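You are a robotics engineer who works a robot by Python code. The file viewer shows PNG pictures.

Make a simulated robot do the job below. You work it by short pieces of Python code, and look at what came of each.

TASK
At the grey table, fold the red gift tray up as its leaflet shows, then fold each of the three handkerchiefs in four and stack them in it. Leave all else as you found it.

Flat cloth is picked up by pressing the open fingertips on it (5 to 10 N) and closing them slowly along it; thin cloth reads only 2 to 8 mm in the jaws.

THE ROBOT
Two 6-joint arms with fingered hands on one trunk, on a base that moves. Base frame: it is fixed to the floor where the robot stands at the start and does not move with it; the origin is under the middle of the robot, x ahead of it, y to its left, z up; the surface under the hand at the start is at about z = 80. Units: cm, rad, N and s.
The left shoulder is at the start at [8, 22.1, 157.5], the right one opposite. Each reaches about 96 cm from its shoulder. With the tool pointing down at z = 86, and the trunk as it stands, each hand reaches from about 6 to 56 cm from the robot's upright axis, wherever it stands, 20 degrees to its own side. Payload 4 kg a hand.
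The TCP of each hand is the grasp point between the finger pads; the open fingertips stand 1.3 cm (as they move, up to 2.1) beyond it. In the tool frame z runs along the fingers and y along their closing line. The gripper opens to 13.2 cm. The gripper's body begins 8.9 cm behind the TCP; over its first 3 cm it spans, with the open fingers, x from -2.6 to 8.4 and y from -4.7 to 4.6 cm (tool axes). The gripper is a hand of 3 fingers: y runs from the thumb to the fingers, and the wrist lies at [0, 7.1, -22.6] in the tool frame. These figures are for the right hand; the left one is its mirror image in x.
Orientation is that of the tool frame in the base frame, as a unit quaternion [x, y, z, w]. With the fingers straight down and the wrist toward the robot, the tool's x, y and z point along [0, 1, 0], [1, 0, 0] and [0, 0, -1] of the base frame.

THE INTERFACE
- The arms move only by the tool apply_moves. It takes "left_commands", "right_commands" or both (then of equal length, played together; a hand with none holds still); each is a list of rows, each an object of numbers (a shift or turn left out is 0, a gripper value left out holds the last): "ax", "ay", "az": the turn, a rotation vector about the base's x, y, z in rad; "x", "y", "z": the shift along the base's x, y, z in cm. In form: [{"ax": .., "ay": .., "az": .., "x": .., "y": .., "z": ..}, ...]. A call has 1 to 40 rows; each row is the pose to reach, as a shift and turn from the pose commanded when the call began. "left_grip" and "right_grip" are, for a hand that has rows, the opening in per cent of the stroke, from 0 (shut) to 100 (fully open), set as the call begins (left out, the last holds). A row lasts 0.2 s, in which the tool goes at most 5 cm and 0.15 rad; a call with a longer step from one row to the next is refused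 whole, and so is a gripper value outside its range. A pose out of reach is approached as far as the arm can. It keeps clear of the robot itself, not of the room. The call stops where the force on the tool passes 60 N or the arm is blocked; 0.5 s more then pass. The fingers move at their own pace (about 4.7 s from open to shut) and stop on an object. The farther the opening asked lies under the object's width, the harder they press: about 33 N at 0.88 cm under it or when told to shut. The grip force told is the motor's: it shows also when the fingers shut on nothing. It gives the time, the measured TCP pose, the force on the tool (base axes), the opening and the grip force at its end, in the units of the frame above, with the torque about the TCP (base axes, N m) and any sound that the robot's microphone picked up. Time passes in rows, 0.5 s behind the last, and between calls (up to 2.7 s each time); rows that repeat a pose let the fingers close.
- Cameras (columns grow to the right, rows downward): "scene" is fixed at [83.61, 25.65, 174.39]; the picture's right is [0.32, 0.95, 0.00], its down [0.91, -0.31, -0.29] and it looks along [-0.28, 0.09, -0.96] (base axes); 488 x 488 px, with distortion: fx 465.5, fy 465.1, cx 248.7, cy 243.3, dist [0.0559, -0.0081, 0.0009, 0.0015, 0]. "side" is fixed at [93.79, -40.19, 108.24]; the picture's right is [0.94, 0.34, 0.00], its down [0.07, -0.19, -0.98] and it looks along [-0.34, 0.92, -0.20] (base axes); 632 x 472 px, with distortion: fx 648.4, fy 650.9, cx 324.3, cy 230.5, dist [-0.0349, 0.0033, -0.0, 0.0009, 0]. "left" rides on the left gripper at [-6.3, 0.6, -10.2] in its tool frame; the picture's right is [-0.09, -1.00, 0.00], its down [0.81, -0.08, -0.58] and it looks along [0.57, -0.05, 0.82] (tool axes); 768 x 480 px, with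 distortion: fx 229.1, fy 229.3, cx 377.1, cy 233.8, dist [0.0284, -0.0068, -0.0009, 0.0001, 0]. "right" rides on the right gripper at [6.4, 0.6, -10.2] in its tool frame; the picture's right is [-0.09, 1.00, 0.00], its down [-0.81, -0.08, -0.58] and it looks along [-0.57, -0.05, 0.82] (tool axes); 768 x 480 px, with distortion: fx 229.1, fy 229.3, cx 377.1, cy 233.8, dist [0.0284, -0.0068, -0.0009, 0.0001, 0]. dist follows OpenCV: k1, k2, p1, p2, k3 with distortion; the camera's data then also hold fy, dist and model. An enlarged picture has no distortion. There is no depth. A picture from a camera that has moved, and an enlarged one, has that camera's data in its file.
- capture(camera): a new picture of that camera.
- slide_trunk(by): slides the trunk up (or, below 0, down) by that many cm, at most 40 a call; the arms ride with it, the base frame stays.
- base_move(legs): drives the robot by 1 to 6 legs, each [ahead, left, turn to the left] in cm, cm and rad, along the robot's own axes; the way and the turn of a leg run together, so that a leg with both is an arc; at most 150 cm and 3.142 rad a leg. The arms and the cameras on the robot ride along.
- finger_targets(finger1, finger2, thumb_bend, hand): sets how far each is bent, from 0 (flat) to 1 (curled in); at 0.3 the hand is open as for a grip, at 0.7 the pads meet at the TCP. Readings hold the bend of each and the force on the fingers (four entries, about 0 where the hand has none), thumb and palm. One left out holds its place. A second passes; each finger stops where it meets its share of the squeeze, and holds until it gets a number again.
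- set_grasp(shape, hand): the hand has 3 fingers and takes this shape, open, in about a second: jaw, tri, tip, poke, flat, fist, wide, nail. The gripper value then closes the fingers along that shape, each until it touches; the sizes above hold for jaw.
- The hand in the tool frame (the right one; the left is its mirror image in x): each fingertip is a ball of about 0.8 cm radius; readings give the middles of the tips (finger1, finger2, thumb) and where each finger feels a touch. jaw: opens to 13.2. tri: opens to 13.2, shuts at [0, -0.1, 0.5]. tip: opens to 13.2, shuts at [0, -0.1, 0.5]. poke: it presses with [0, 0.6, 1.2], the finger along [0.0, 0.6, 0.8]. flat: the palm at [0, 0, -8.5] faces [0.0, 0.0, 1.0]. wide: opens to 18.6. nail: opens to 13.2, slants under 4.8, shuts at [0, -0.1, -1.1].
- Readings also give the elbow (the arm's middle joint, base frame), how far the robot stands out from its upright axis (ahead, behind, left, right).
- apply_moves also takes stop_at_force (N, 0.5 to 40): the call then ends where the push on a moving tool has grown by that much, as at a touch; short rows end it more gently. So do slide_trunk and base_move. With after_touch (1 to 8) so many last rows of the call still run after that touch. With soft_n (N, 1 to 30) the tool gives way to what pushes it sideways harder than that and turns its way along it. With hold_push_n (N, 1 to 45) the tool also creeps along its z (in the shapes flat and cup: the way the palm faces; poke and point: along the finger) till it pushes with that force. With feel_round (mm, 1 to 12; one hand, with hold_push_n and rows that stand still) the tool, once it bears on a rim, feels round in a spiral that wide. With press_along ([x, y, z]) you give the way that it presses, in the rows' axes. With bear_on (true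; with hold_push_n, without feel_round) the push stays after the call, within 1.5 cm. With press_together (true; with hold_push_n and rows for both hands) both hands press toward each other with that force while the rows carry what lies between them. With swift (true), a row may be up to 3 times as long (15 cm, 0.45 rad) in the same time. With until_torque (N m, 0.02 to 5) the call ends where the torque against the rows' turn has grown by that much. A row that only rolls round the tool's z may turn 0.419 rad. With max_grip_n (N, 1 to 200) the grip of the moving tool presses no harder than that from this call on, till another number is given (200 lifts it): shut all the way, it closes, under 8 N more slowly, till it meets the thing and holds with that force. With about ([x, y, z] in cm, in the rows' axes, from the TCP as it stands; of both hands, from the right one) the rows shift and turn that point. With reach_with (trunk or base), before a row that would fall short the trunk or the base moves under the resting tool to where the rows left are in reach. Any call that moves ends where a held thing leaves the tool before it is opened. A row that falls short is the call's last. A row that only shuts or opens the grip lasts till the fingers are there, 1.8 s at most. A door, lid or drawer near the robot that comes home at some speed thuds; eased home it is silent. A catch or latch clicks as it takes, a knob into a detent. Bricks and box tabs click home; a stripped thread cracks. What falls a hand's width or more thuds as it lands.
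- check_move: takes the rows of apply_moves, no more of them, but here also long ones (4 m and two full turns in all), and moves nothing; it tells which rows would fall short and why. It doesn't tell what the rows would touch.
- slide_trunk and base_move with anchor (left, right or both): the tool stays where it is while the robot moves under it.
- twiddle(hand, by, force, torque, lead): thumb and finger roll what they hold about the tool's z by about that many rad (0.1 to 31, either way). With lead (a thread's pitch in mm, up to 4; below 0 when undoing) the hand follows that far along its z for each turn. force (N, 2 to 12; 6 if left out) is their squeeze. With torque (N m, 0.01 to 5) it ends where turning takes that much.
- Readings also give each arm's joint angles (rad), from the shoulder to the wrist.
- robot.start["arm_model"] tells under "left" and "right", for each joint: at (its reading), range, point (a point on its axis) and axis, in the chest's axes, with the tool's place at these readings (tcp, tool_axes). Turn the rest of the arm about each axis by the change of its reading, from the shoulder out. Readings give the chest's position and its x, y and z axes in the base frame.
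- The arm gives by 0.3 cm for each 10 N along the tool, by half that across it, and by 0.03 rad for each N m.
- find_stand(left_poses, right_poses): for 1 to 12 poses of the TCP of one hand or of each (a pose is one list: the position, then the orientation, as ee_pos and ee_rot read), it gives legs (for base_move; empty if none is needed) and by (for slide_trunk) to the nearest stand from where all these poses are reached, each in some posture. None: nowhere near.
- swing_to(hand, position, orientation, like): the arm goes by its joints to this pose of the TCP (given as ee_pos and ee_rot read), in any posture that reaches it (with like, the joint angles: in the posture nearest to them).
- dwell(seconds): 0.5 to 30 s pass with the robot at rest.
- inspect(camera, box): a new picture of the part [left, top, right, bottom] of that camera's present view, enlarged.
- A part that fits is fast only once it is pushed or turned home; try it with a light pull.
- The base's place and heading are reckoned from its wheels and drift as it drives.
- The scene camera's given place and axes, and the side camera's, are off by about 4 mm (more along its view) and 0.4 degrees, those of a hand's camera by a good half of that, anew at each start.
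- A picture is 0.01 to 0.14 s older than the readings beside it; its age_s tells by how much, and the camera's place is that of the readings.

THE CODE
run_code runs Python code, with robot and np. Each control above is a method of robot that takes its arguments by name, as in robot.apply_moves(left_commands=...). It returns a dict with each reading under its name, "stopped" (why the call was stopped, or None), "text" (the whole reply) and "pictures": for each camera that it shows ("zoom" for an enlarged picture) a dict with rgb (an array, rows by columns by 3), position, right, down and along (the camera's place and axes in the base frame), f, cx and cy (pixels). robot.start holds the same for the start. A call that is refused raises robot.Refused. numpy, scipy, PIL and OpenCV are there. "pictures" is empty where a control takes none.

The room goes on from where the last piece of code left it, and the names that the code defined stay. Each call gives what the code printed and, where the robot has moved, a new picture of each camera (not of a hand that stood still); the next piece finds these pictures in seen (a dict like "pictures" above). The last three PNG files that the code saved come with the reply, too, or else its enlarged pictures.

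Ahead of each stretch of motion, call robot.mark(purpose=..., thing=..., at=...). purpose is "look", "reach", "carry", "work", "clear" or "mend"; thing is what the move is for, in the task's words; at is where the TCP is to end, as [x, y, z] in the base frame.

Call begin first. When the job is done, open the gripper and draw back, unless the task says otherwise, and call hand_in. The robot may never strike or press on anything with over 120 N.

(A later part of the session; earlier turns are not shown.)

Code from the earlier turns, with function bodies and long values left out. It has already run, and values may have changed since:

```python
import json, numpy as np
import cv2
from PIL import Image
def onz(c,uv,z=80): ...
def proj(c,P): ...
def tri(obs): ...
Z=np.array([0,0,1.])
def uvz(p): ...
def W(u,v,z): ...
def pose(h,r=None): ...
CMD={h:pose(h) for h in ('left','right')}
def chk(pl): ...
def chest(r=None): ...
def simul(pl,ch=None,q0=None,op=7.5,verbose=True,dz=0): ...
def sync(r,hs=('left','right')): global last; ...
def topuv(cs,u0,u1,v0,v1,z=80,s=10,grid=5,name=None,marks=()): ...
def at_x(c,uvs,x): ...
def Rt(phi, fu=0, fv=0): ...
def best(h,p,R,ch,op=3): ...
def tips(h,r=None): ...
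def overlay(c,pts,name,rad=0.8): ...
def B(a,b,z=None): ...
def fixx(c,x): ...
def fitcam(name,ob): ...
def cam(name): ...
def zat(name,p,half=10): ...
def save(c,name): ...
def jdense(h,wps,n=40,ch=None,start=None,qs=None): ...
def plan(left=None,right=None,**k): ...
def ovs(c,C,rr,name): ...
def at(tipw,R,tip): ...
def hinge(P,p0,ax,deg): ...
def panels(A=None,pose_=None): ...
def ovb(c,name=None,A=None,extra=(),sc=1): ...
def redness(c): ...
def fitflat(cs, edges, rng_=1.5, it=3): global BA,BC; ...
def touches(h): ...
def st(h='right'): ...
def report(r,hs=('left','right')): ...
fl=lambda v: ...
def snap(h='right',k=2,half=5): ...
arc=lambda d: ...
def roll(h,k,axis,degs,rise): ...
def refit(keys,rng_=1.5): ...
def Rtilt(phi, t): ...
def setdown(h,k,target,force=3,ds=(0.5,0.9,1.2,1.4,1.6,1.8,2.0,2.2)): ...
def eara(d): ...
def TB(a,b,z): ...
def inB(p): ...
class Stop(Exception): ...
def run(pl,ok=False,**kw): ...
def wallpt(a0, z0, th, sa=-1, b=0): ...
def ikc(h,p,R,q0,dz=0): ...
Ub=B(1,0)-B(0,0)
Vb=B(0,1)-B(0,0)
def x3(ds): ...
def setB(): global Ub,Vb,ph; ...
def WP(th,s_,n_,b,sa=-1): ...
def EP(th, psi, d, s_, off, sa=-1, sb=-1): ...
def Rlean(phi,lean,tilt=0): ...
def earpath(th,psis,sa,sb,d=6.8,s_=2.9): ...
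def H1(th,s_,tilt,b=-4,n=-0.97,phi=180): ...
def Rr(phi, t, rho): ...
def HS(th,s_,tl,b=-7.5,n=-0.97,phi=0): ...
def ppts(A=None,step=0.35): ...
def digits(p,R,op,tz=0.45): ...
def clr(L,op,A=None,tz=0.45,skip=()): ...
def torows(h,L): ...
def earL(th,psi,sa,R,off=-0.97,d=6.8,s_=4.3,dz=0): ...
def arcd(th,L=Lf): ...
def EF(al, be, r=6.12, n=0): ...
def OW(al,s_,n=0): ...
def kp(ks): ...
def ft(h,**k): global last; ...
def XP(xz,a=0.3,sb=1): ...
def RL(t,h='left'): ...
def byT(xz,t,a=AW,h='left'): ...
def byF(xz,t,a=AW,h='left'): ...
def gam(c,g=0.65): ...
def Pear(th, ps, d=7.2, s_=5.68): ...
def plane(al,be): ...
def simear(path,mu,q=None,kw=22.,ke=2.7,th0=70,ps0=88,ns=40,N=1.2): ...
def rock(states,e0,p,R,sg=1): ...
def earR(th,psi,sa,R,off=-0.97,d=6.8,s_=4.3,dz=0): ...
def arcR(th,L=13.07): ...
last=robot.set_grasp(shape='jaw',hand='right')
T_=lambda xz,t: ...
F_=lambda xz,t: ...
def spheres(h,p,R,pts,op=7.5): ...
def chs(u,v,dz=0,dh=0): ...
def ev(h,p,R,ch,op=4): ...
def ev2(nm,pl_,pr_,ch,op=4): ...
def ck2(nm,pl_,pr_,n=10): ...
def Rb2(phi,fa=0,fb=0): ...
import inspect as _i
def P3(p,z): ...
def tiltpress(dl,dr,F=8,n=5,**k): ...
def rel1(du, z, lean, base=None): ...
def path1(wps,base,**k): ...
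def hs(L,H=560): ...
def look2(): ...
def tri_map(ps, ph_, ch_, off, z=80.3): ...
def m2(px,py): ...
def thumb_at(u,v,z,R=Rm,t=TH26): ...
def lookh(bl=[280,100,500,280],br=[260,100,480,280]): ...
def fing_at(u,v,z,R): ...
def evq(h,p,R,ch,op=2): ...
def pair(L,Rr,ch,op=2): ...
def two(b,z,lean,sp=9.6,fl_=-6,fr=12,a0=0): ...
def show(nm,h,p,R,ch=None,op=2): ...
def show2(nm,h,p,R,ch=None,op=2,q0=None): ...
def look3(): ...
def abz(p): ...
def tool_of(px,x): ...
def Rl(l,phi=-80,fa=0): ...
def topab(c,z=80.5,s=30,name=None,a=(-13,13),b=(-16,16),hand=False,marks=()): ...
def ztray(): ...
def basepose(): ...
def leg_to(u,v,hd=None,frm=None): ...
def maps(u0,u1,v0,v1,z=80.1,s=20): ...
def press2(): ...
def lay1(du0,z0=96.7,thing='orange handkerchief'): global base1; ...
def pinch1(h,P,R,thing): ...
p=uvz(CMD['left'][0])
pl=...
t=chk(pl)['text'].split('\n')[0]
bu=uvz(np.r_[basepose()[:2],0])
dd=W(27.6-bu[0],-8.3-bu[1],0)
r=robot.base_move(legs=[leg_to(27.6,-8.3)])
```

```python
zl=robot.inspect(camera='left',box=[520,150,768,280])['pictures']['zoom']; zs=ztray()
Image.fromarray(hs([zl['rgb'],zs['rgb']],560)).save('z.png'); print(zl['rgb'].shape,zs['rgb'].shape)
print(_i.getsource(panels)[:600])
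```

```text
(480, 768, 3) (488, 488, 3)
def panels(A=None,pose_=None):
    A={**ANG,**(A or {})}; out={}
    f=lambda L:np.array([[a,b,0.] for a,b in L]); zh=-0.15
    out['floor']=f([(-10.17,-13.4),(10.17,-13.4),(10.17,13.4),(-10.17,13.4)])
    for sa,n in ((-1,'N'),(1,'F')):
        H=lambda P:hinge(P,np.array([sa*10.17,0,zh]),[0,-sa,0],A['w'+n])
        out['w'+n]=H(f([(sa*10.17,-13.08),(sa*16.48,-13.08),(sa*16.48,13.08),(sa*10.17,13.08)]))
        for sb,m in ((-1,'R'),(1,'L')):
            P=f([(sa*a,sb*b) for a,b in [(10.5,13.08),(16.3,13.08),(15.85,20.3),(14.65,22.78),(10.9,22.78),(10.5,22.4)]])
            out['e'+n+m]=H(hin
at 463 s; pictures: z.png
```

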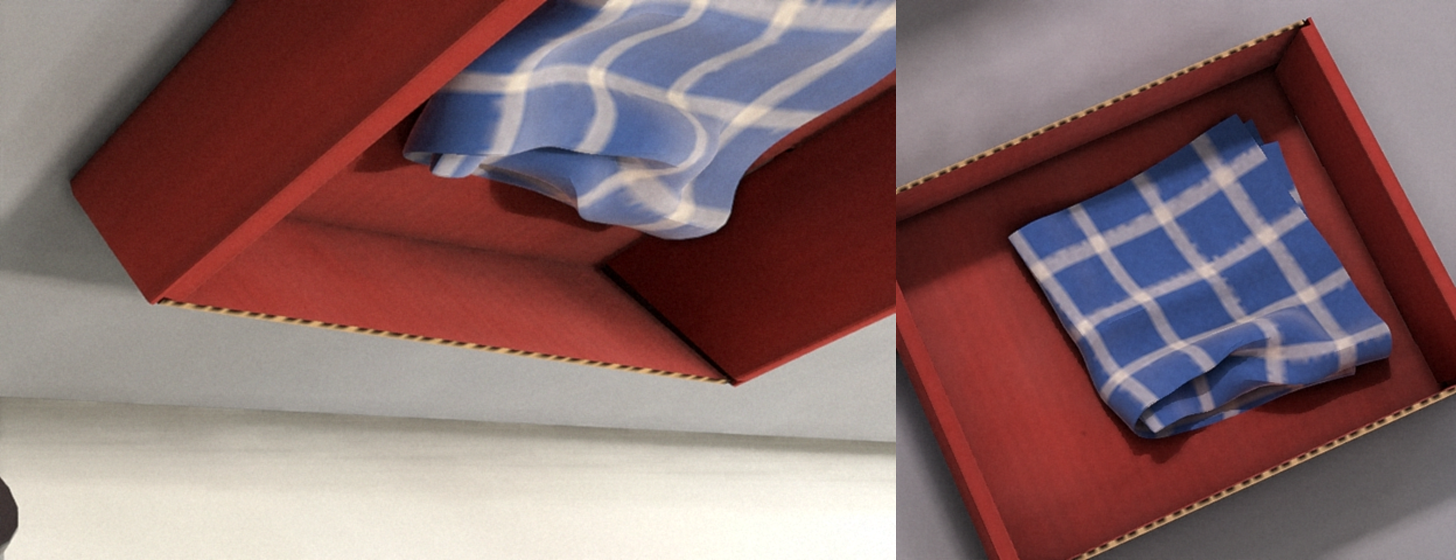

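```python
k=480/560
def ab0(p): d=np.array(p)-B(0,0); return np.array([d@Ub,d@Vb]).round(2)
for nm,px,z,exp in (('far-right bottom',(72,183),80,(10.3,-13.5)),('far-right top',(153,302),86.7,(10.3,-13.5)),('far-left top',(737,384),86.7,(10.3,13.5)),('far-left floor',(597,266),80.3,(10.0,12.4))):
    q=ab0(onz(zl,[(px[0]*k,px[1]*k)],z)[0]); print(nm,q,'offset',(q-exp).round(2))
cs=cam('scene'); sd=cam('side')
print([proj(sd,t[None]).round(0).tolist() for t in tips('left')],[proj(cs,t[None]).round(0).tolist() for t in tips('left')])
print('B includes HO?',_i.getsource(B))
topab(zs,name='t1.png',s=30);
```

```text
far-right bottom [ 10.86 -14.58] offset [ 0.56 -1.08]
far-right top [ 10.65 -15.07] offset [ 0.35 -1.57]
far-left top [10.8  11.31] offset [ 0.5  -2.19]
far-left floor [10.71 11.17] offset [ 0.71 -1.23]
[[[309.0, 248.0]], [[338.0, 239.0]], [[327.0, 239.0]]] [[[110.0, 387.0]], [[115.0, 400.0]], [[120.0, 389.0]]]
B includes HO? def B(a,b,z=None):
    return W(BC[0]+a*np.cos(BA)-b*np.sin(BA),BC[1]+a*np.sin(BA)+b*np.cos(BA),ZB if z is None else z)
at 463 s; pictures: t1.png
```

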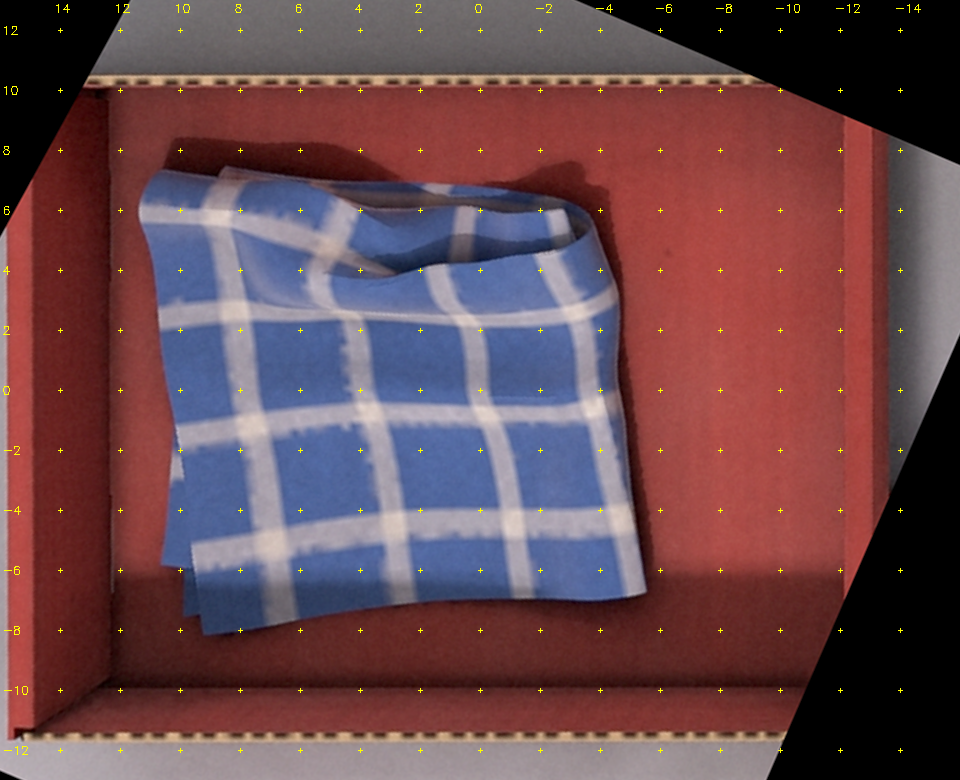

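```python
HO=0.35*Ub-0.9*Vb
Lw=[(W(79,2,101),Rt(-94,17,5)),(W(79.3,13,103.5),Rt(-96,15,8)),(TB(0,-6,103.7),Rb2(-94,8,11)),(TB(-0.3,4.5,103),Rb2(-96,3,14)),(TB(-0.3,7,100.6),Rb2(-98,1,16)),(TB(-0.3,8.6,98.2),Rb2(-98,0,17))]
pl=plan(left=Lw,v=3.0,w=0.12)
o=simul(pl,op=1); t=chk(pl)['text'].split('\n')[0]; print(t); print(o['left'][1][:,1].round(2))
assert t.startswith('every')
robot.mark(purpose='carry',thing='orange handkerchief',at=pl['left'][-1][0].tolist())
r=run(pl,ok=True); look3(); ovb(cam('left'),'ov.png',sc=1.5);
```

```text
left n 19 ikerr 0.000 margin 0.07 (j5 row 0) stand 6.1 (row 12) wall 18.8 q [ 0.35  0.15  0.    1.52 -0.88 -1.22 -2.  ]
arm-arm 16.0 (row 0)
every row is in reach
[0.07 0.09 0.12 0.15 0.18 0.21 0.24 0.28 0.32 0.36 0.41 0.45 0.49 0.54 0.58 0.63 0.7  0.76 0.79]
t 467.5 stopped: 
left uvz [79.74 40.24 98.23] F(uvz) [-1.55 -1.86 -0.1 ] open 0.21 gf 15.2 ff [0.1, 0.0, 0.0, 0.0, 0.0, 0.0] dev [-0.12  0.1   0.03]
   stops so far : 1, the hardest at 71 N
at 468 s; pictures: scene, left, side, z.png, ov.png
```

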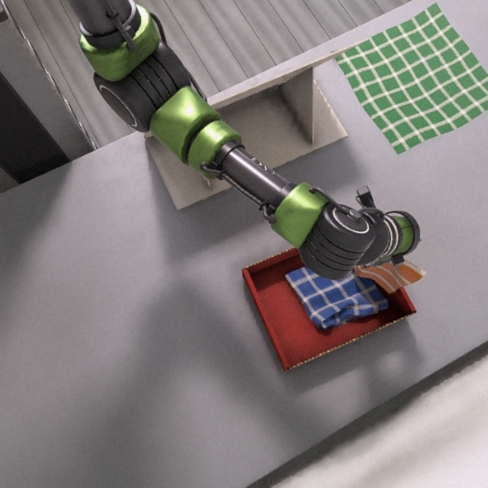

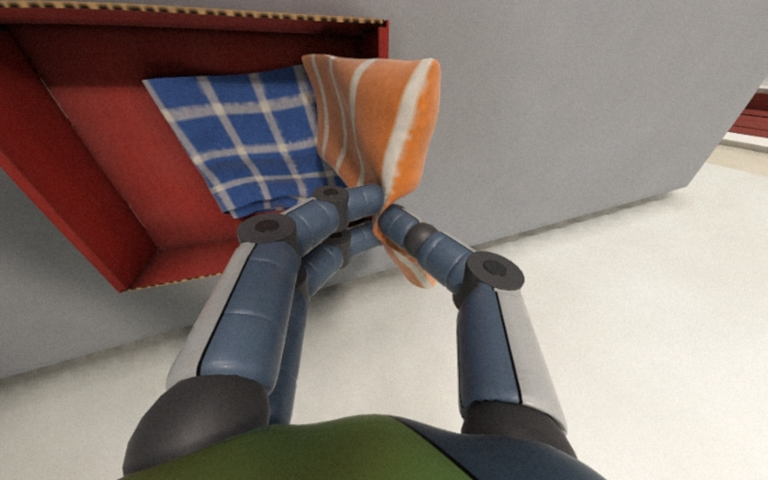

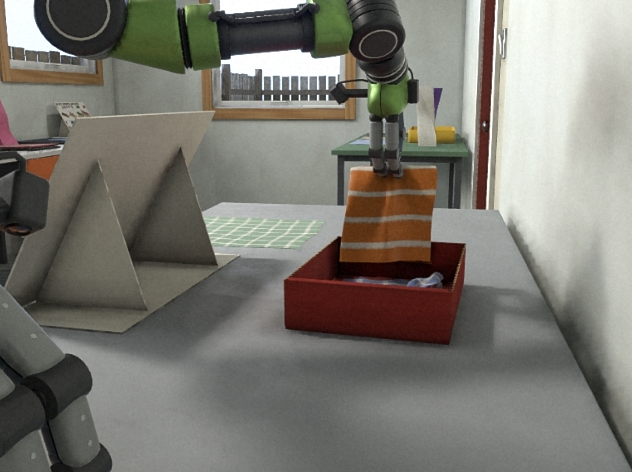

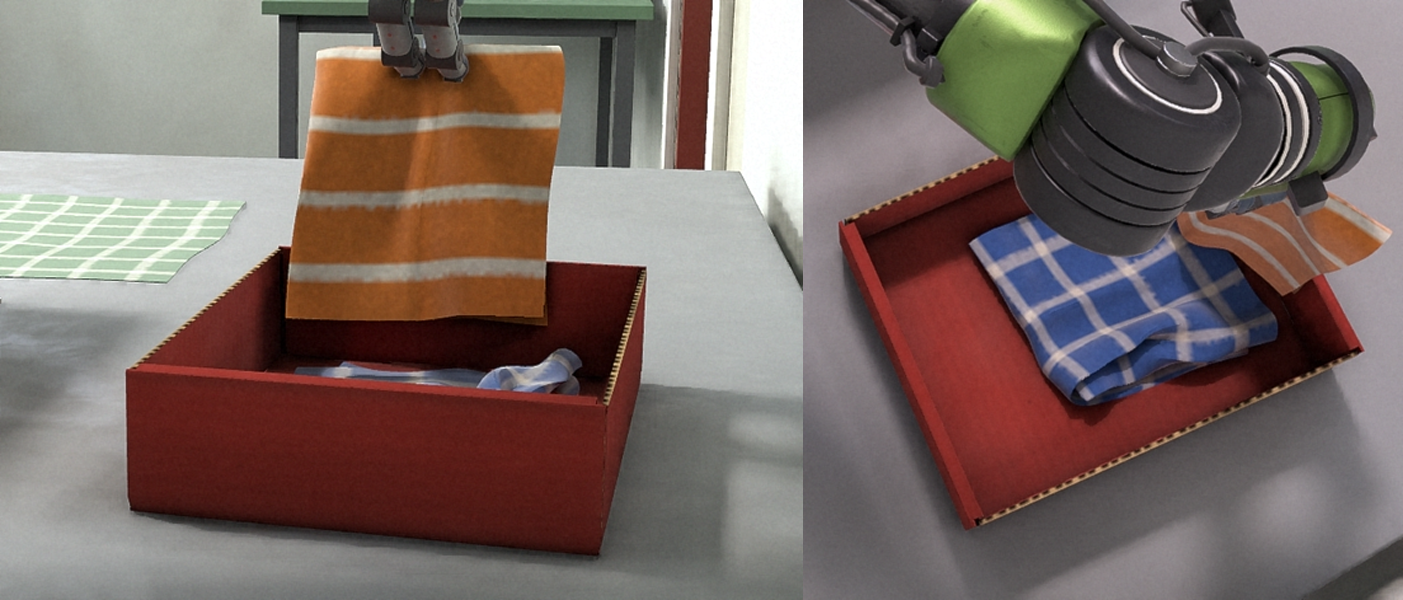

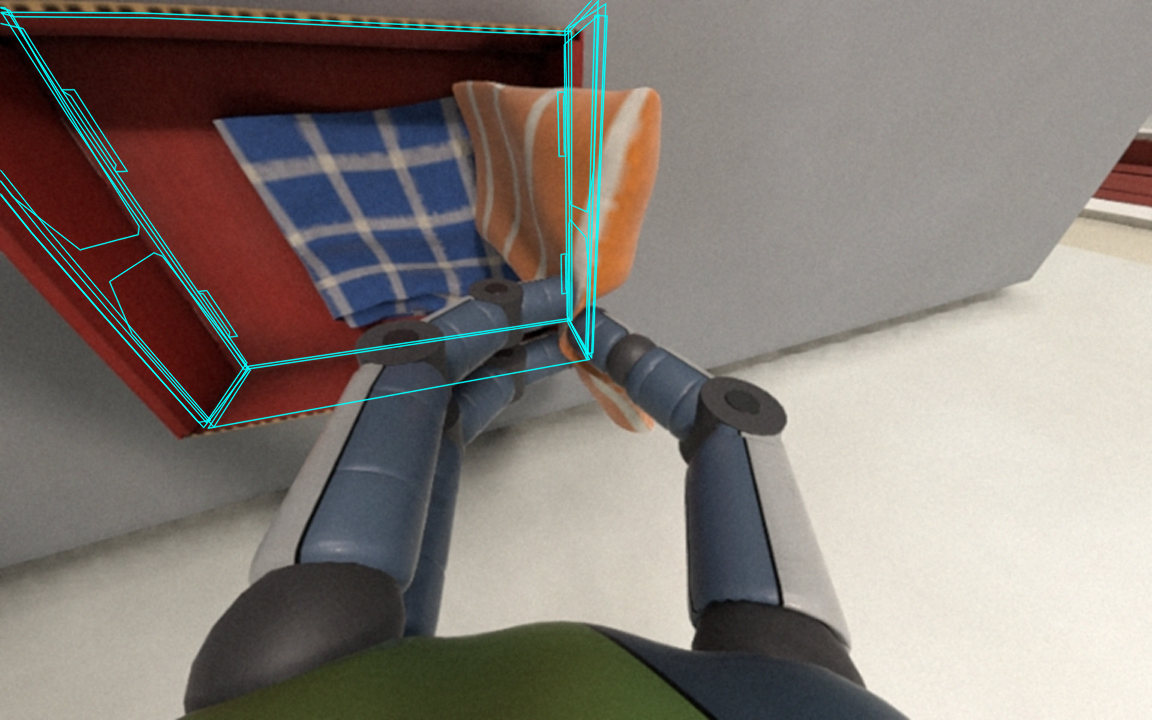

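```python
cl=cam('left'); sd=cam('side'); cs=cam('scene')
for nm,px,z,exp in (('far-right top',(182/1.5,437/1.5),86.7,(10.3,-13.5)),('near-left top',(581/1.5,36/1.5),86.7,(-10.1,13.5)),('blue corner',(216/1.5,120/1.5),81.0,(-6.7,-5.4))):
    q=ab0(onz(cl,[px],z)[0]); print(nm,q,'offset',(q-exp).round(2))
print('TCP',ab0(pose('left')[0]))
p,e=tri([(cl,(302,56)),(sd,(341,262))]); print('near corner (hand frame)',ab0(p),p[2].round(1),e)
p,e=tri([(cs,(389,292)),(sd,(430,262))]); print('far corner (scene frame)',ab0(p),p[2].round(1),e)
p,e=tri([(cs,(426,273)),(sd,(435,168))]); print('far crest (scene frame)',ab0(p),p[2].round(1),e)
```

```text
far-right top [ 10.65 -14.4 ] offset [ 0.35 -0.9 ]
near-left top [-9.15 12.  ] offset [ 0.95 -1.5 ]
blue corner [-5.9  -6.82] offset [ 0.8  -1.42]
TCP [-0.08  7.78]
near corner (hand frame) [-7.53  5.73] 84.3 [0.09890106035704477, 0.09890106035704464]
far corner (scene frame) [ 5.01 11.47] 83.7 [0.21989872375868585, 0.2198987237586542]
far crest (scene frame) [ 5.26 13.39] 98.1 [0.14395724631927562, 0.1439572463192517]
at 468 s; pictures: none, as the robot has not moved
```

```python
HO=0.7*Ub-1.3*Vb
CMD['left']=pose('left')
Lw=[(TB(0.3,9.3,97.3),Rl(18,-112)),(TB(0.4,8.3,95.7),Rl(20,-112)),(TB(0.4,5,94.4),Rl(24,-110)),(TB(0.3,0.6,90.3),Rl(28,-106)),(TB(0.2,-2.7,86.3),Rl(28,-103)),(TB(0.2,-4.1,84.4),Rl(28,-102))]
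pl=plan(left=Lw,v=1.5,w=0.1,rnd=1.0)
o=simul(pl,op=1); t=chk(pl)['text'].split('\n')[0]; print(t)
assert t.startswith('every')
robot.mark(purpose='carry',thing='orange handkerchief',at=pl['left'][-1][0].tolist())
r=run(pl,ok=True); topab(ztray(),name='t1.png',s=30); look3()
```

```text
left n 17 ikerr 0.000 margin 0.73 (j5 row 16) stand 5.1 (row 10) wall 18.1 q [-0.04  0.18  0.    0.97 -1.25 -1.27 -1.33]
arm-arm 29.9 (row 16)
every row is in reach
t 471.5 stopped: 
left uvz [79.31 26.92 84.42] F(uvz) [-1.5  -1.56  0.1 ] open 0.21 gf 14.8 ff [0.1, 0.0, 0.1, 0.0, 0.0, 0.1] dev [-0.09 -0.1   0.02]
   stops so far : 1, the hardest at 71 N
at 472 s; pictures: scene, left, side, t1.png, z.png
```

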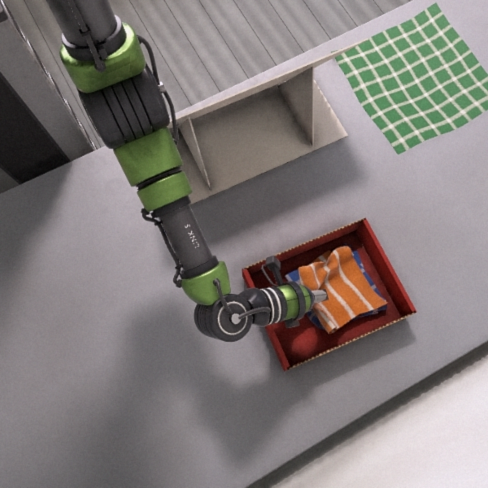

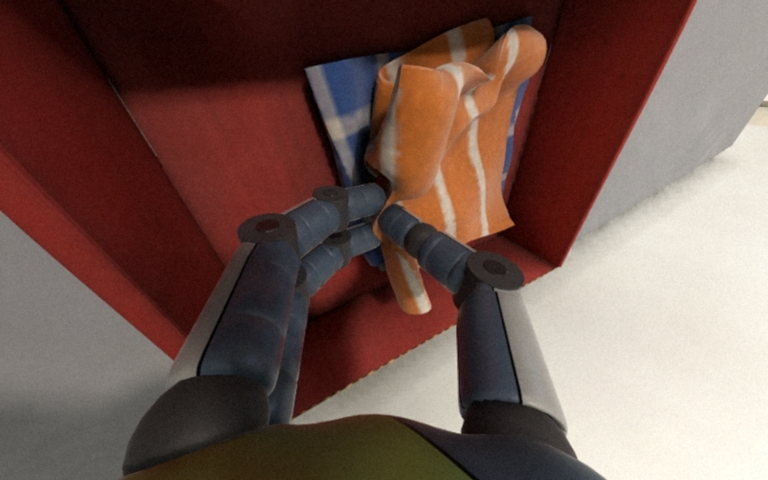

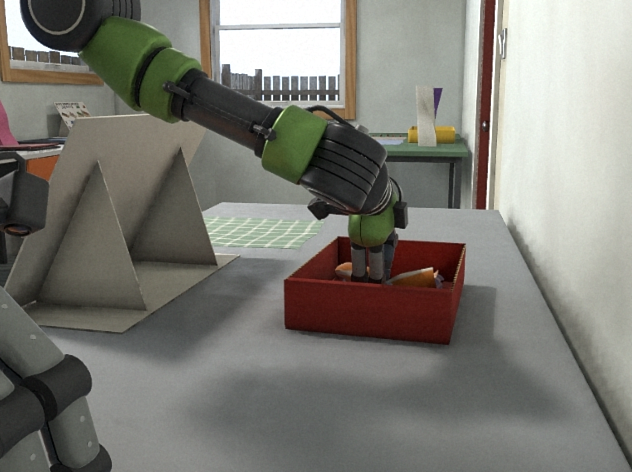

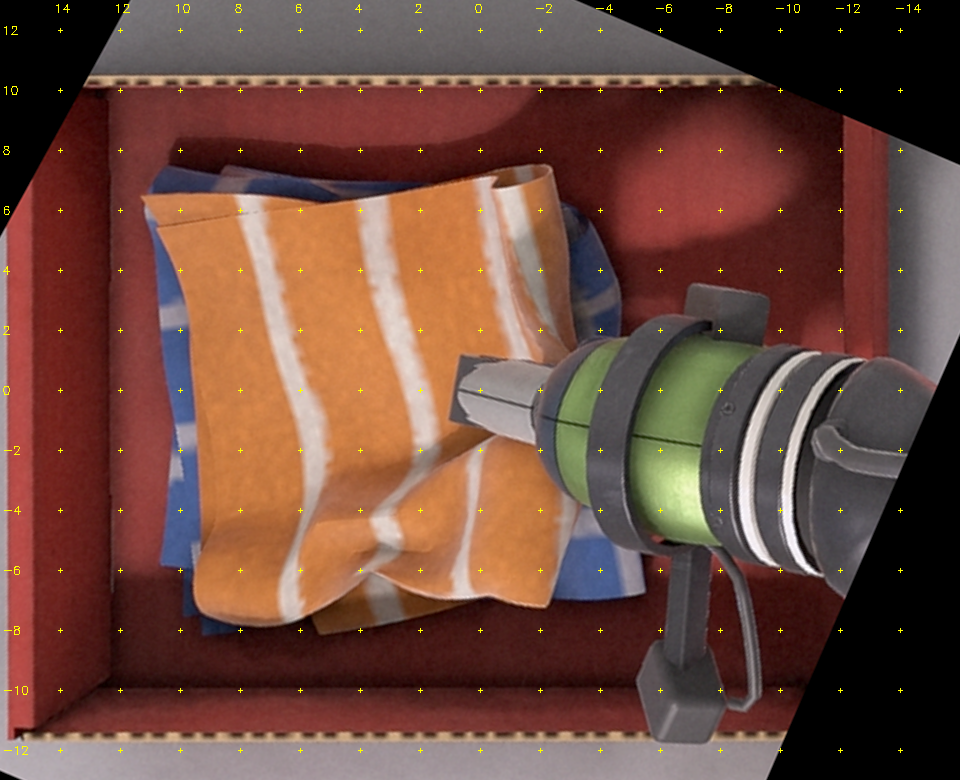

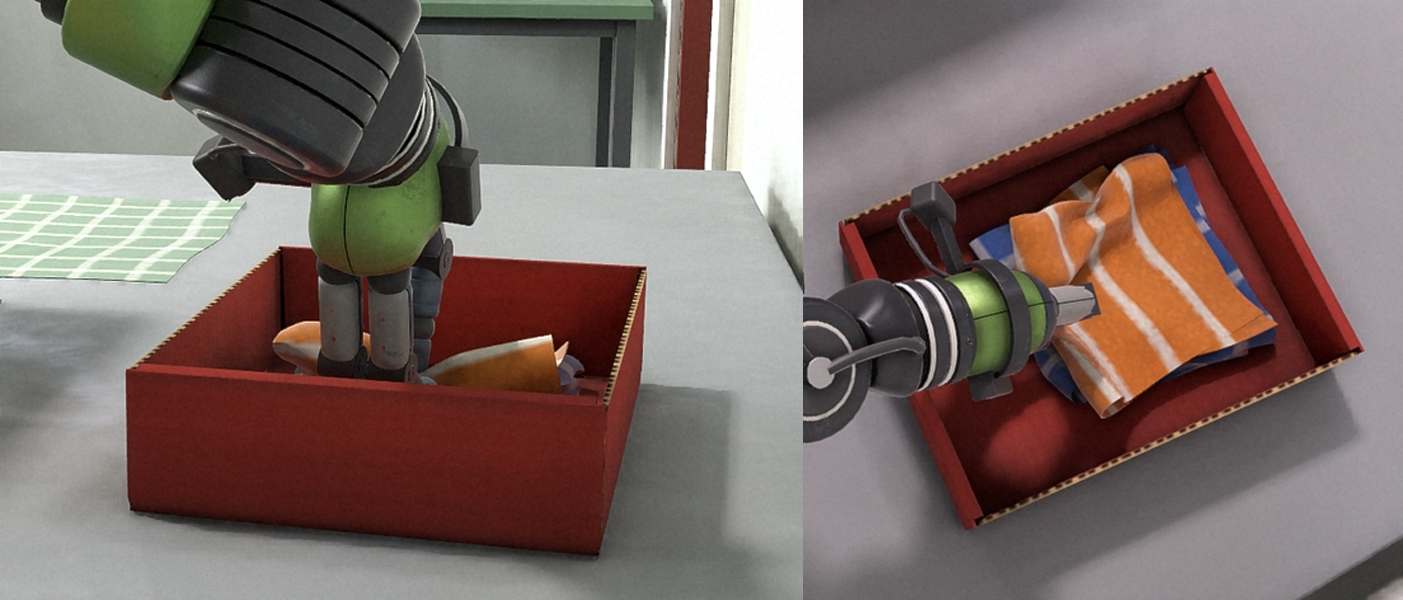

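```python
pl=plan(left=[(TB(0.1,-4.9,84.0),Rl(28,-95))],v=0.6,w=0.06)
o=simul(pl,op=1); r=run(pl,ok=True)
p,R=CMD['left']
L=[(p,R)]*3+plan(left=[(TB(0.1,-5.6,86.3),Rl(20,-94)),(TB(0,-6.5,90.5),Rl(10,-92))],v=1.5)['left']
robot.mark(purpose='clear',thing='orange handkerchief',at=L[-1][0].tolist())
r=run({'left':L},ok=True,left_grip=16)
def look4():
    topab(ztray(),name='t1.png',s=30)
    zs=robot.inspect(camera='side',box=[320,220,470,305])['pictures']['zoom']; Image.fromarray(zs['rgb']).save('z.png')
look4()
```

```text
left n 4 ikerr 0.000 margin 0.65 (j5 row 3) stand 6.2 (row 0) wall 19.6 q [-0.06  0.21  0.    0.91 -1.22 -1.36 -1.21]
arm-arm 30.0 (row 0)
t 473.0 stopped: 
left uvz [79.19 26.11 84.01] F(uvz) [-2.45 -1.19  0.  ] open 0.21 gf 15.0 ff [0.1, 0.0, 0.1, 0.0, 0.0, 0.0] dev [-0.03 -0.13  0.01]
   stops so far : 1, the hardest at 71 N
t 476.0 stopped: 
left uvz [78.92 24.54 90.55] F(uvz) [-1.4  -1.58 -1.  ] open 2.04 gf 0.1 ff [0.0, 0.0, 0.1, 0.0, 0.1, 0.1] dev [-0.04 -0.11  0.05]
   stops so far : 1, the hardest at 71 N
at 476 s; pictures: scene, left, side, t1.png, z.png
```

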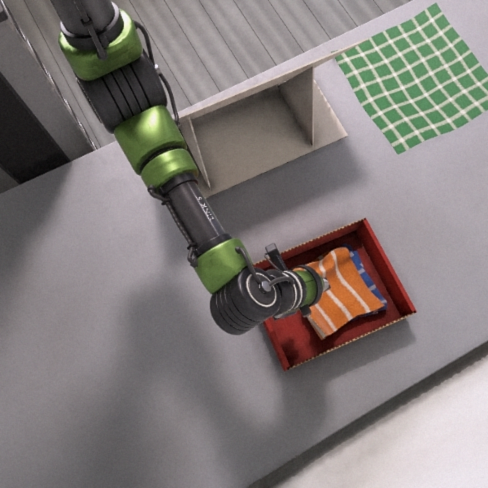

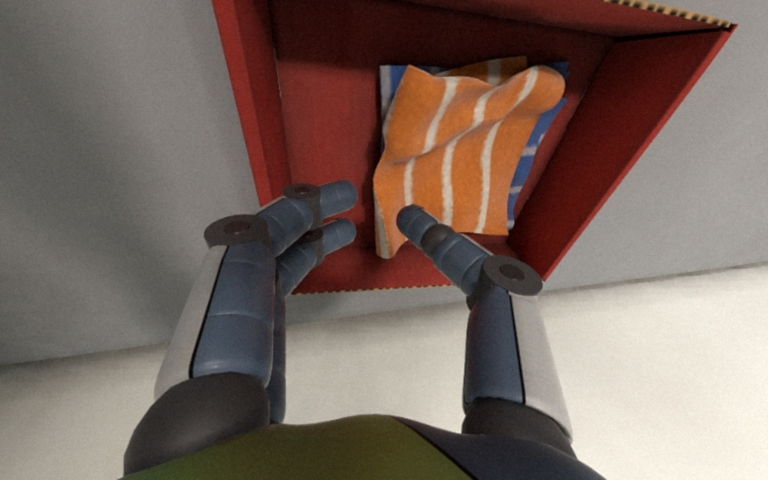

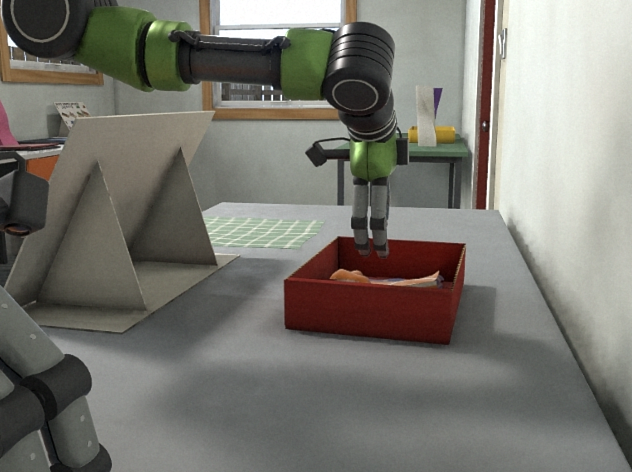

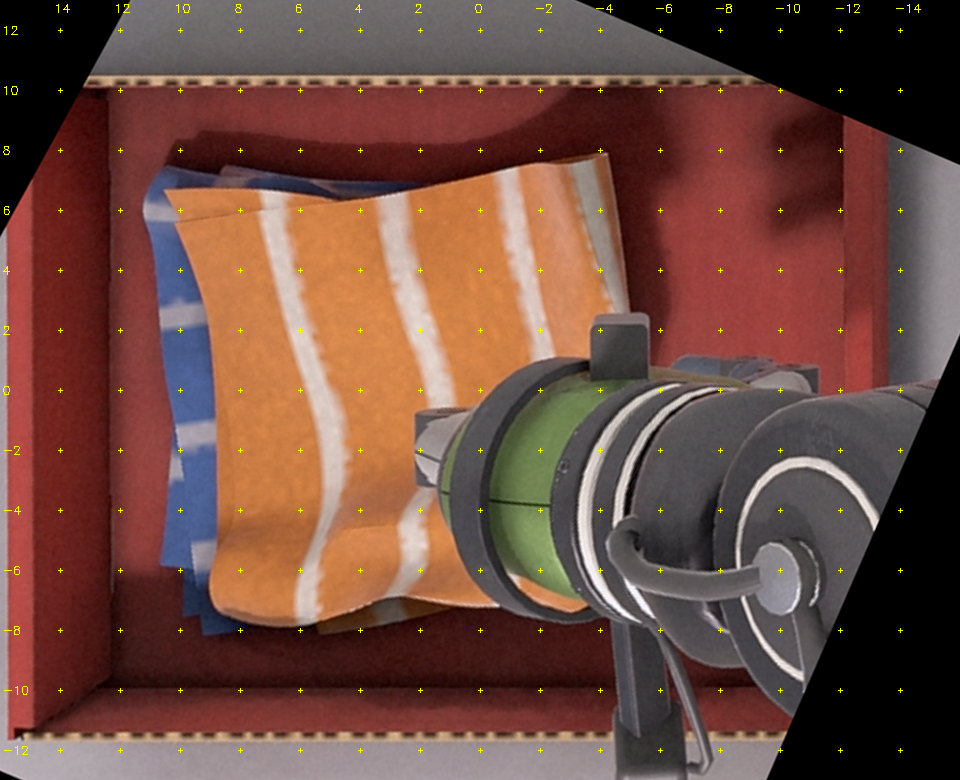

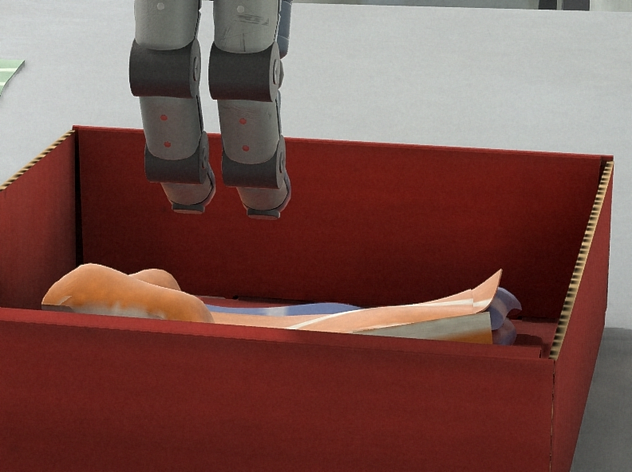

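```python
zl=robot.inspect(camera='left',box=[350,40,590,200])['pictures']['zoom']; Image.fromarray(cv2.resize(zl['rgb'],None,fx=1.5,fy=1.5,interpolation=cv2.INTER_CUBIC)).save('z.png')
topab(cam('left'),z=82,name='t2.png',s=30,hand=True); print(inB(np.array(zl['position'])))
```

```text
[ -6.47  -8.69 100.49]
at 476 s; pictures: z.png, t2.png
```

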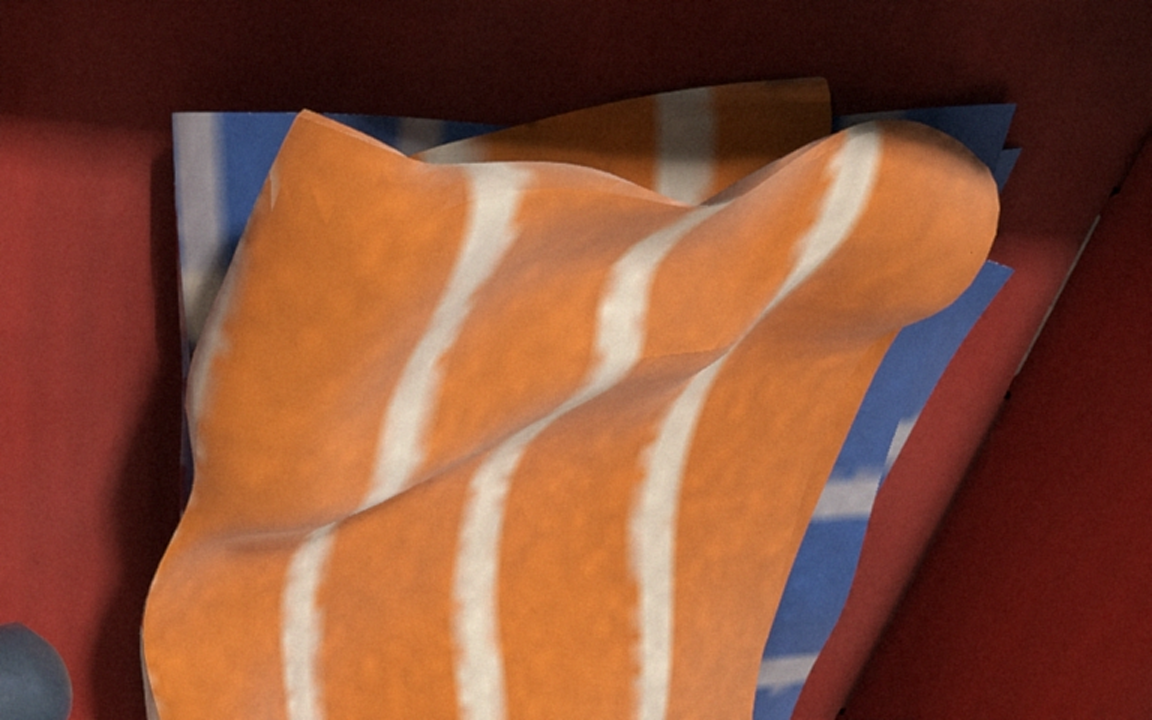

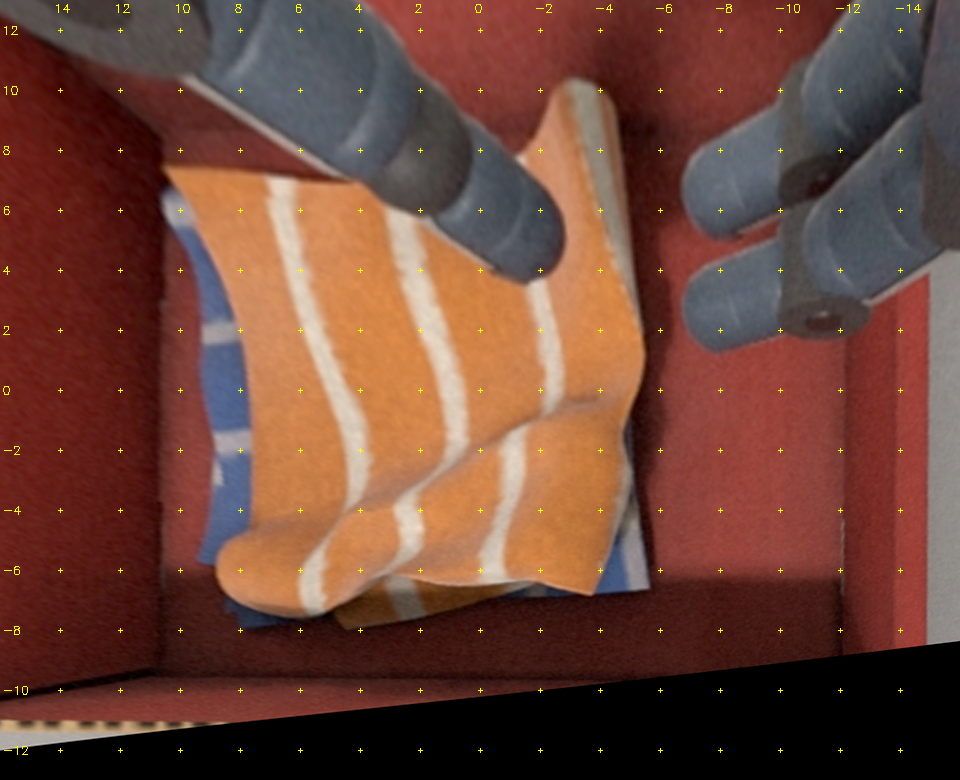

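```python
Rp=Rb2(-90,0,0.8)
pl=plan(left=[(TB(-4,1.0,88.6),Rb2(-90,0,4)),(TB(-5.0,3.0,86.2),Rp),(TB(-5.4,1.6,83.2),Rp)],v=1.8,w=0.1)
o=simul(pl,op=4.5); t=chk({'left':pl['left']+[(TB(-5.4,1.6,82),Rp)]})['text'].split('\n')[0]; print(t)
assert t.startswith('every')
robot.mark(purpose='work',thing='orange handkerchief',at=TB(-5.4,1.5,82.4).tolist())
r=run(pl,left_grip=50,quiet=True)
r=run({'left':[(TB(-5.4,1.5,82.8),Rp)]+[(TB(-5.4,1.5,82.6),Rp)]*5},hold_push_n=4); st('left')
p=pose('left')[0]
pl=plan(left=[(p+3.5*Z,Rp),(TB(-4,-3,91),Rb2(-85,4,3)),(TB(-3,-14,93),Rb2(-70,12,0))],v=2.8)
robot.mark(purpose='clear',thing='orange handkerchief',at=pl['left'][-1][0].tolist())
r=run(pl,left_grip=50); CMD['left']=pose('left')
look4()
```

```text
left n 11 ikerr 0.000 margin 0.59 (j5 row 0) stand 4.2 (row 10) wall 19.8 q [ 0.36  0.1   0.    1.22 -0.71 -1.13 -1.72]
arm-arm 30.1 (row 0)
every row is in reach
t 480.3 stopped: 
left uvz [74.39 33.05 82.36] F(uvz) [-1.31 -1.09  2.5 ] open 6.57 gf 0.0 ff [0.0, 0.0, 0.0, 0.0, 0.1, 0.0] dev [0. 0. 0.]
   stops so far : 1, the hardest at 71 N
   tips [[72.92, 29.02, 81.88], [75.35, 28.94, 81.83], [74.66, 37.23, 81.89]] touch [] other F [ 0.73 -0.44  1.7 ]
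t 483.0 stopped: 
left uvz [75.17 17.51 92.92] F(uvz) [-1.04 -0.73 -0.4 ] open 6.59 gf 0.1 ff [0.0, 0.0, 0.1, 0.0, 0.0, 0.0] dev [-0.05  0.02 -0.08]
   stops so far : 1, the hardest at 71 N
at 483 s; pictures: scene, left, side, t1.png, z.png
```

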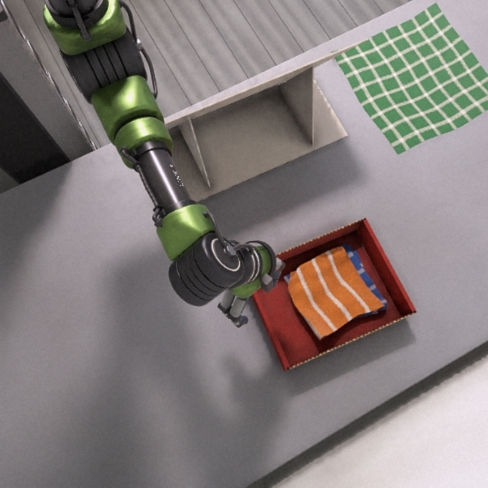

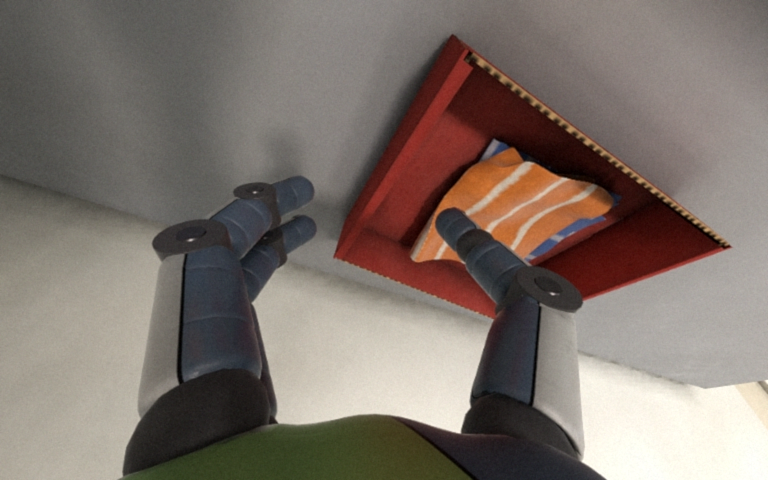

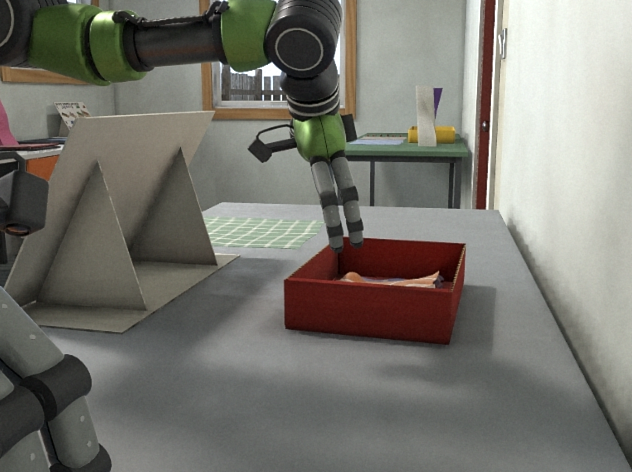

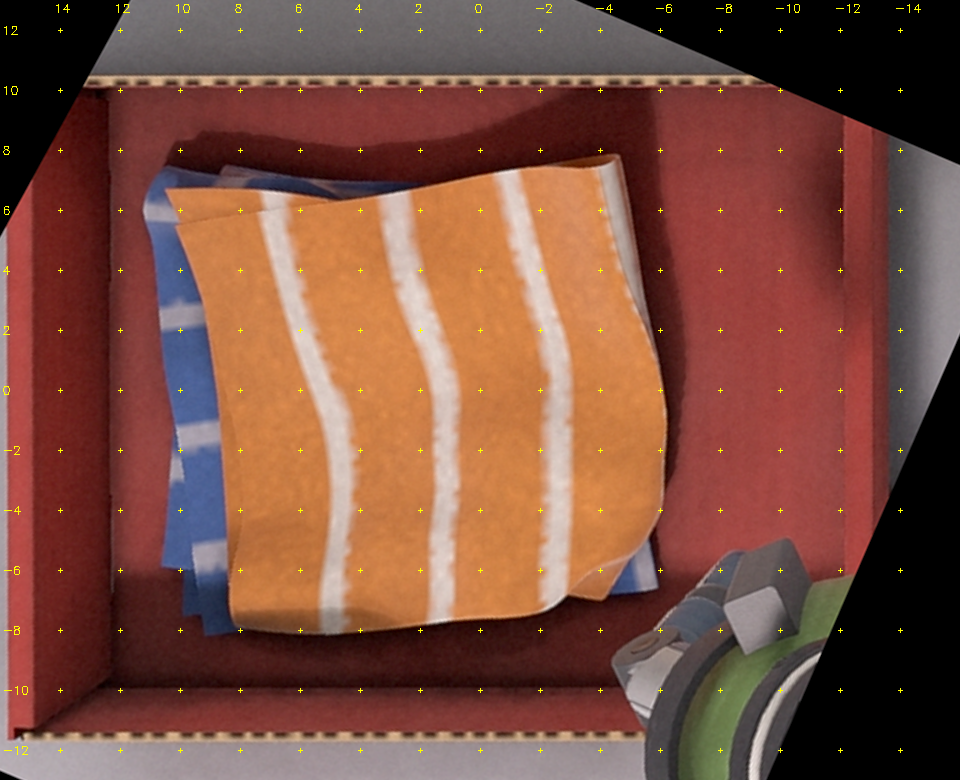

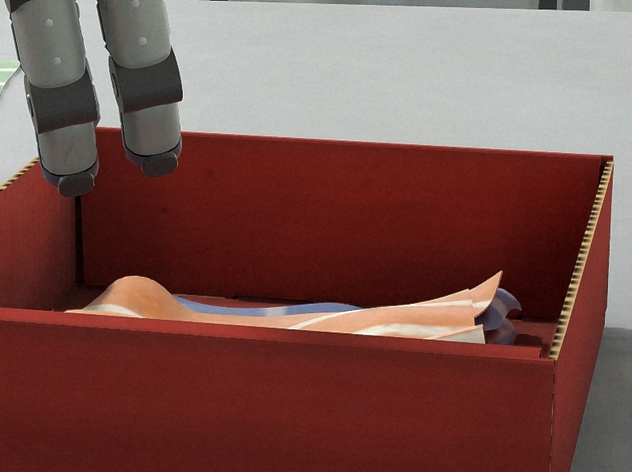

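```python
bu=uvz(np.r_[basepose()[:2],0]); print(bu)
tg={'left':(W(bu[0]+50,bu[1]+14.5,93),Rt(0,24)),'right':(W(bu[0]+50,bu[1]-9.5,93),Rt(0,24))}
pl=plan(left=[(W(76.5,11,93.2),Rt(-38,22)),tg['left']],right=[(W(73.5,-28,92.8),Rt(-8,24)),tg['right']],v=3.2,w=0.14)
o=simul(pl,op=4); t=chk(pl)['text'].split('\n')[0]; print(t)
def drivecheck(wps,poses,n=14):
    out=[]; prev=bu[:2]
    for w in wps:
        for f in np.linspace(0,1,n)[1:]:
            q=prev+(np.array(w)-prev)*f; dd=W(q[0]-bu[0],q[1]-bu[1],0); ch=chest(); ch=(ch[0]+dd,ch[1])
            out.append((q.round(0).tolist(),[round(float(evq(h,poses[h][0]+dd,poses[h][1],ch,3)['cl']),1) for h in ('left','right')]))
        prev=np.array(w)
    return out
for x in drivecheck([(27,75),(-4,79)],tg): print(x,end=' ')
cs=cam('scene'); topuv(cs,22,66,58,102,s=18,grid=2,name='t1.png');
```

```text
[27.44 -8.41  0.  ]
left n 12 ikerr 0.000 margin 0.07 (j5 row 8) stand 4.5 (row 0) wall 20.9 q [-0.16  0.01  0.    1.64  0.07 -1.91  0.23]
right n 12 ikerr 0.000 margin 0.08 (j5 row 0) stand 35.9 (row 11) wall 20.9 q [-0.35  0.08  0.    1.56  0.07 -1.9   0.31]
arm-arm 6.0 (row 11)
every row is in reach
([27.0, -2.0], [5.0, 30.4]) ([27.0, 4.0], [4.9, 24.4]) ([27.0, 11.0], [4.9, 18.7]) ([27.0, 17.0], [4.8, 13.3]) ([27.0, 24.0], [4.8, 8.6]) ([27.0, 30.0], [4.7, 5.8]) ([27.0, 37.0], [4.6, 5.5]) ([27.0, 43.0], [6.2, 5.4]) ([27.0, 49.0], [10.7, 5.3]) ([27.0, 56.0], [16.1, 5.2]) ([27.0, 62.0], [22.0, 5.2]) ([27.0, 69.0], [28.1, 5.1]) ([27.0, 75.0], [34.0, 5.1]) ([25.0, 75.0], [33.6, 4.8]) ([22.0, 76.0], [32.3, 4.6]) ([20.0, 76.0], [31.1, 4.9]) ([17.0, 76.0], [30.0, 5.7]) ([15.0, 77.0], [29.1, 6.8]) ([13.0, 77.0], [28.4, 7.8]) ([10.0, 77.0], [27.8, 8.6]) ([8.0, 77.0], [27.5, 8.9]) ([6.0, 78.0], [27.3, 8.0]) ([3.0, 78.0], [27.3, 7.6]) ([1.0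, 78.0], [27.4, 7.6]) ([-2.0, 79.0], [27.6, 8.1]) ([-4.0, 79.0], [28.0, 8.9])
at 483 s; pictures: scene, side, t1.png
```

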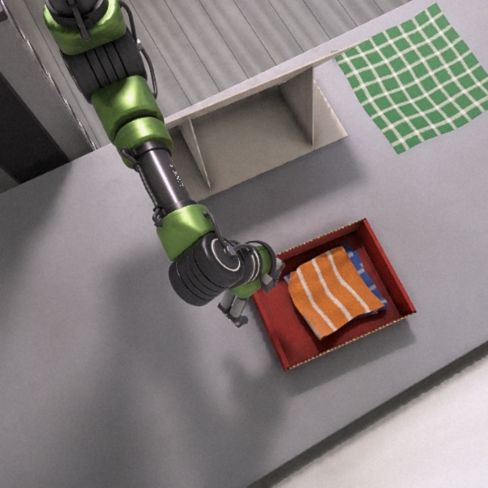

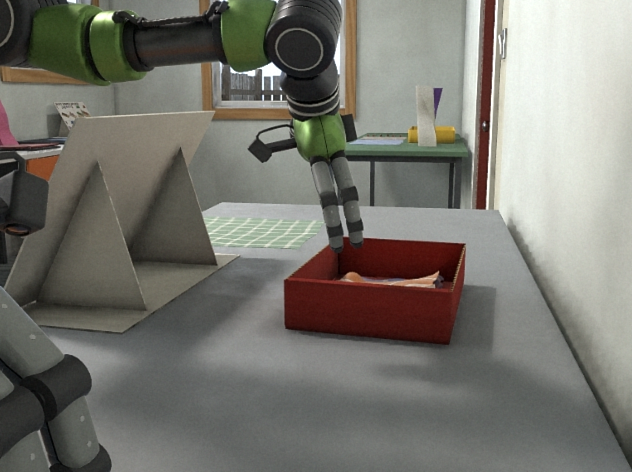

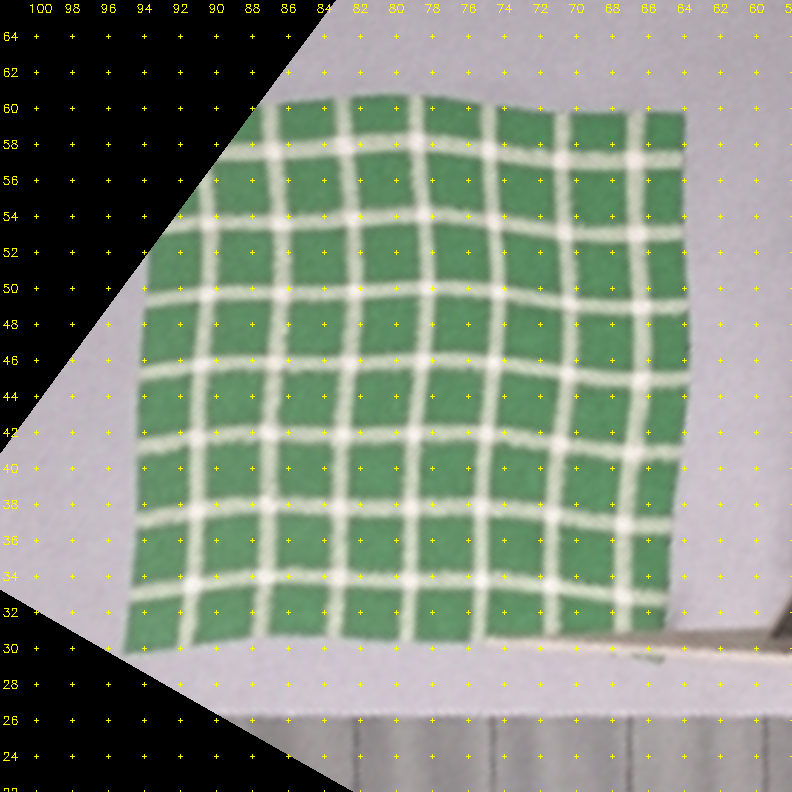

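```python
print(min(min(x[1]) for x in drivecheck([(25,8),(25,75),(-3.5,78.5)],tg)))
robot.mark(purpose='reach',thing='green handkerchief',at=W(46.5,93,93).tolist())
r=run(pl,left_grip=24,right_grip=24,quiet=True)
bp=basepose(); legs=[]; frm=bp.copy()
for u_,v_ in ((25,8),(25,75),(-3.5,78.5)):
    legs.append(leg_to(u_,v_,frm=frm)); frm=np.r_[W(u_,v_,0)[:2],bp[2]]
print(legs)
r=robot.base_move(legs=legs); sync(r); report(r); print(basepose(),uvz(np.r_[basepose()[:2],0]))
maps(26,64,60,99,s=20)
```

```text
4.3
[[-2.886712077365949, 16.33976821927767, 0.0], [-1.8274163975153073, 66.97507408962001, 0.0], [-28.584859237992156, 2.721364059469918, 0.0]]
t 494.2 stopped: 
left uvz [45.62 93.45 92.9 ] F(uvz) [ 0.14 -0.94 -0.1 ] open 3.14 gf 0.2 ff [0.1, 0.0, 0.0, 0.1, 0.1, 0.0] dev [0. 0. 0.]
right uvz [45.31 69.45 93.  ] F(uvz) [ 0.16 -0.23  0.9 ] open 3.24 gf 0.0 ff [0.0, 0.0, 0.1, 0.0, 0.1, 0.0] dev [0. 0. 0.]
   stops so far : 1, the hardest at 71 N
[-18.25  77.18   0.14] [-4.43 79.18  0.  ]
at 494 s; pictures: scene, right, left, side, maps.png
```

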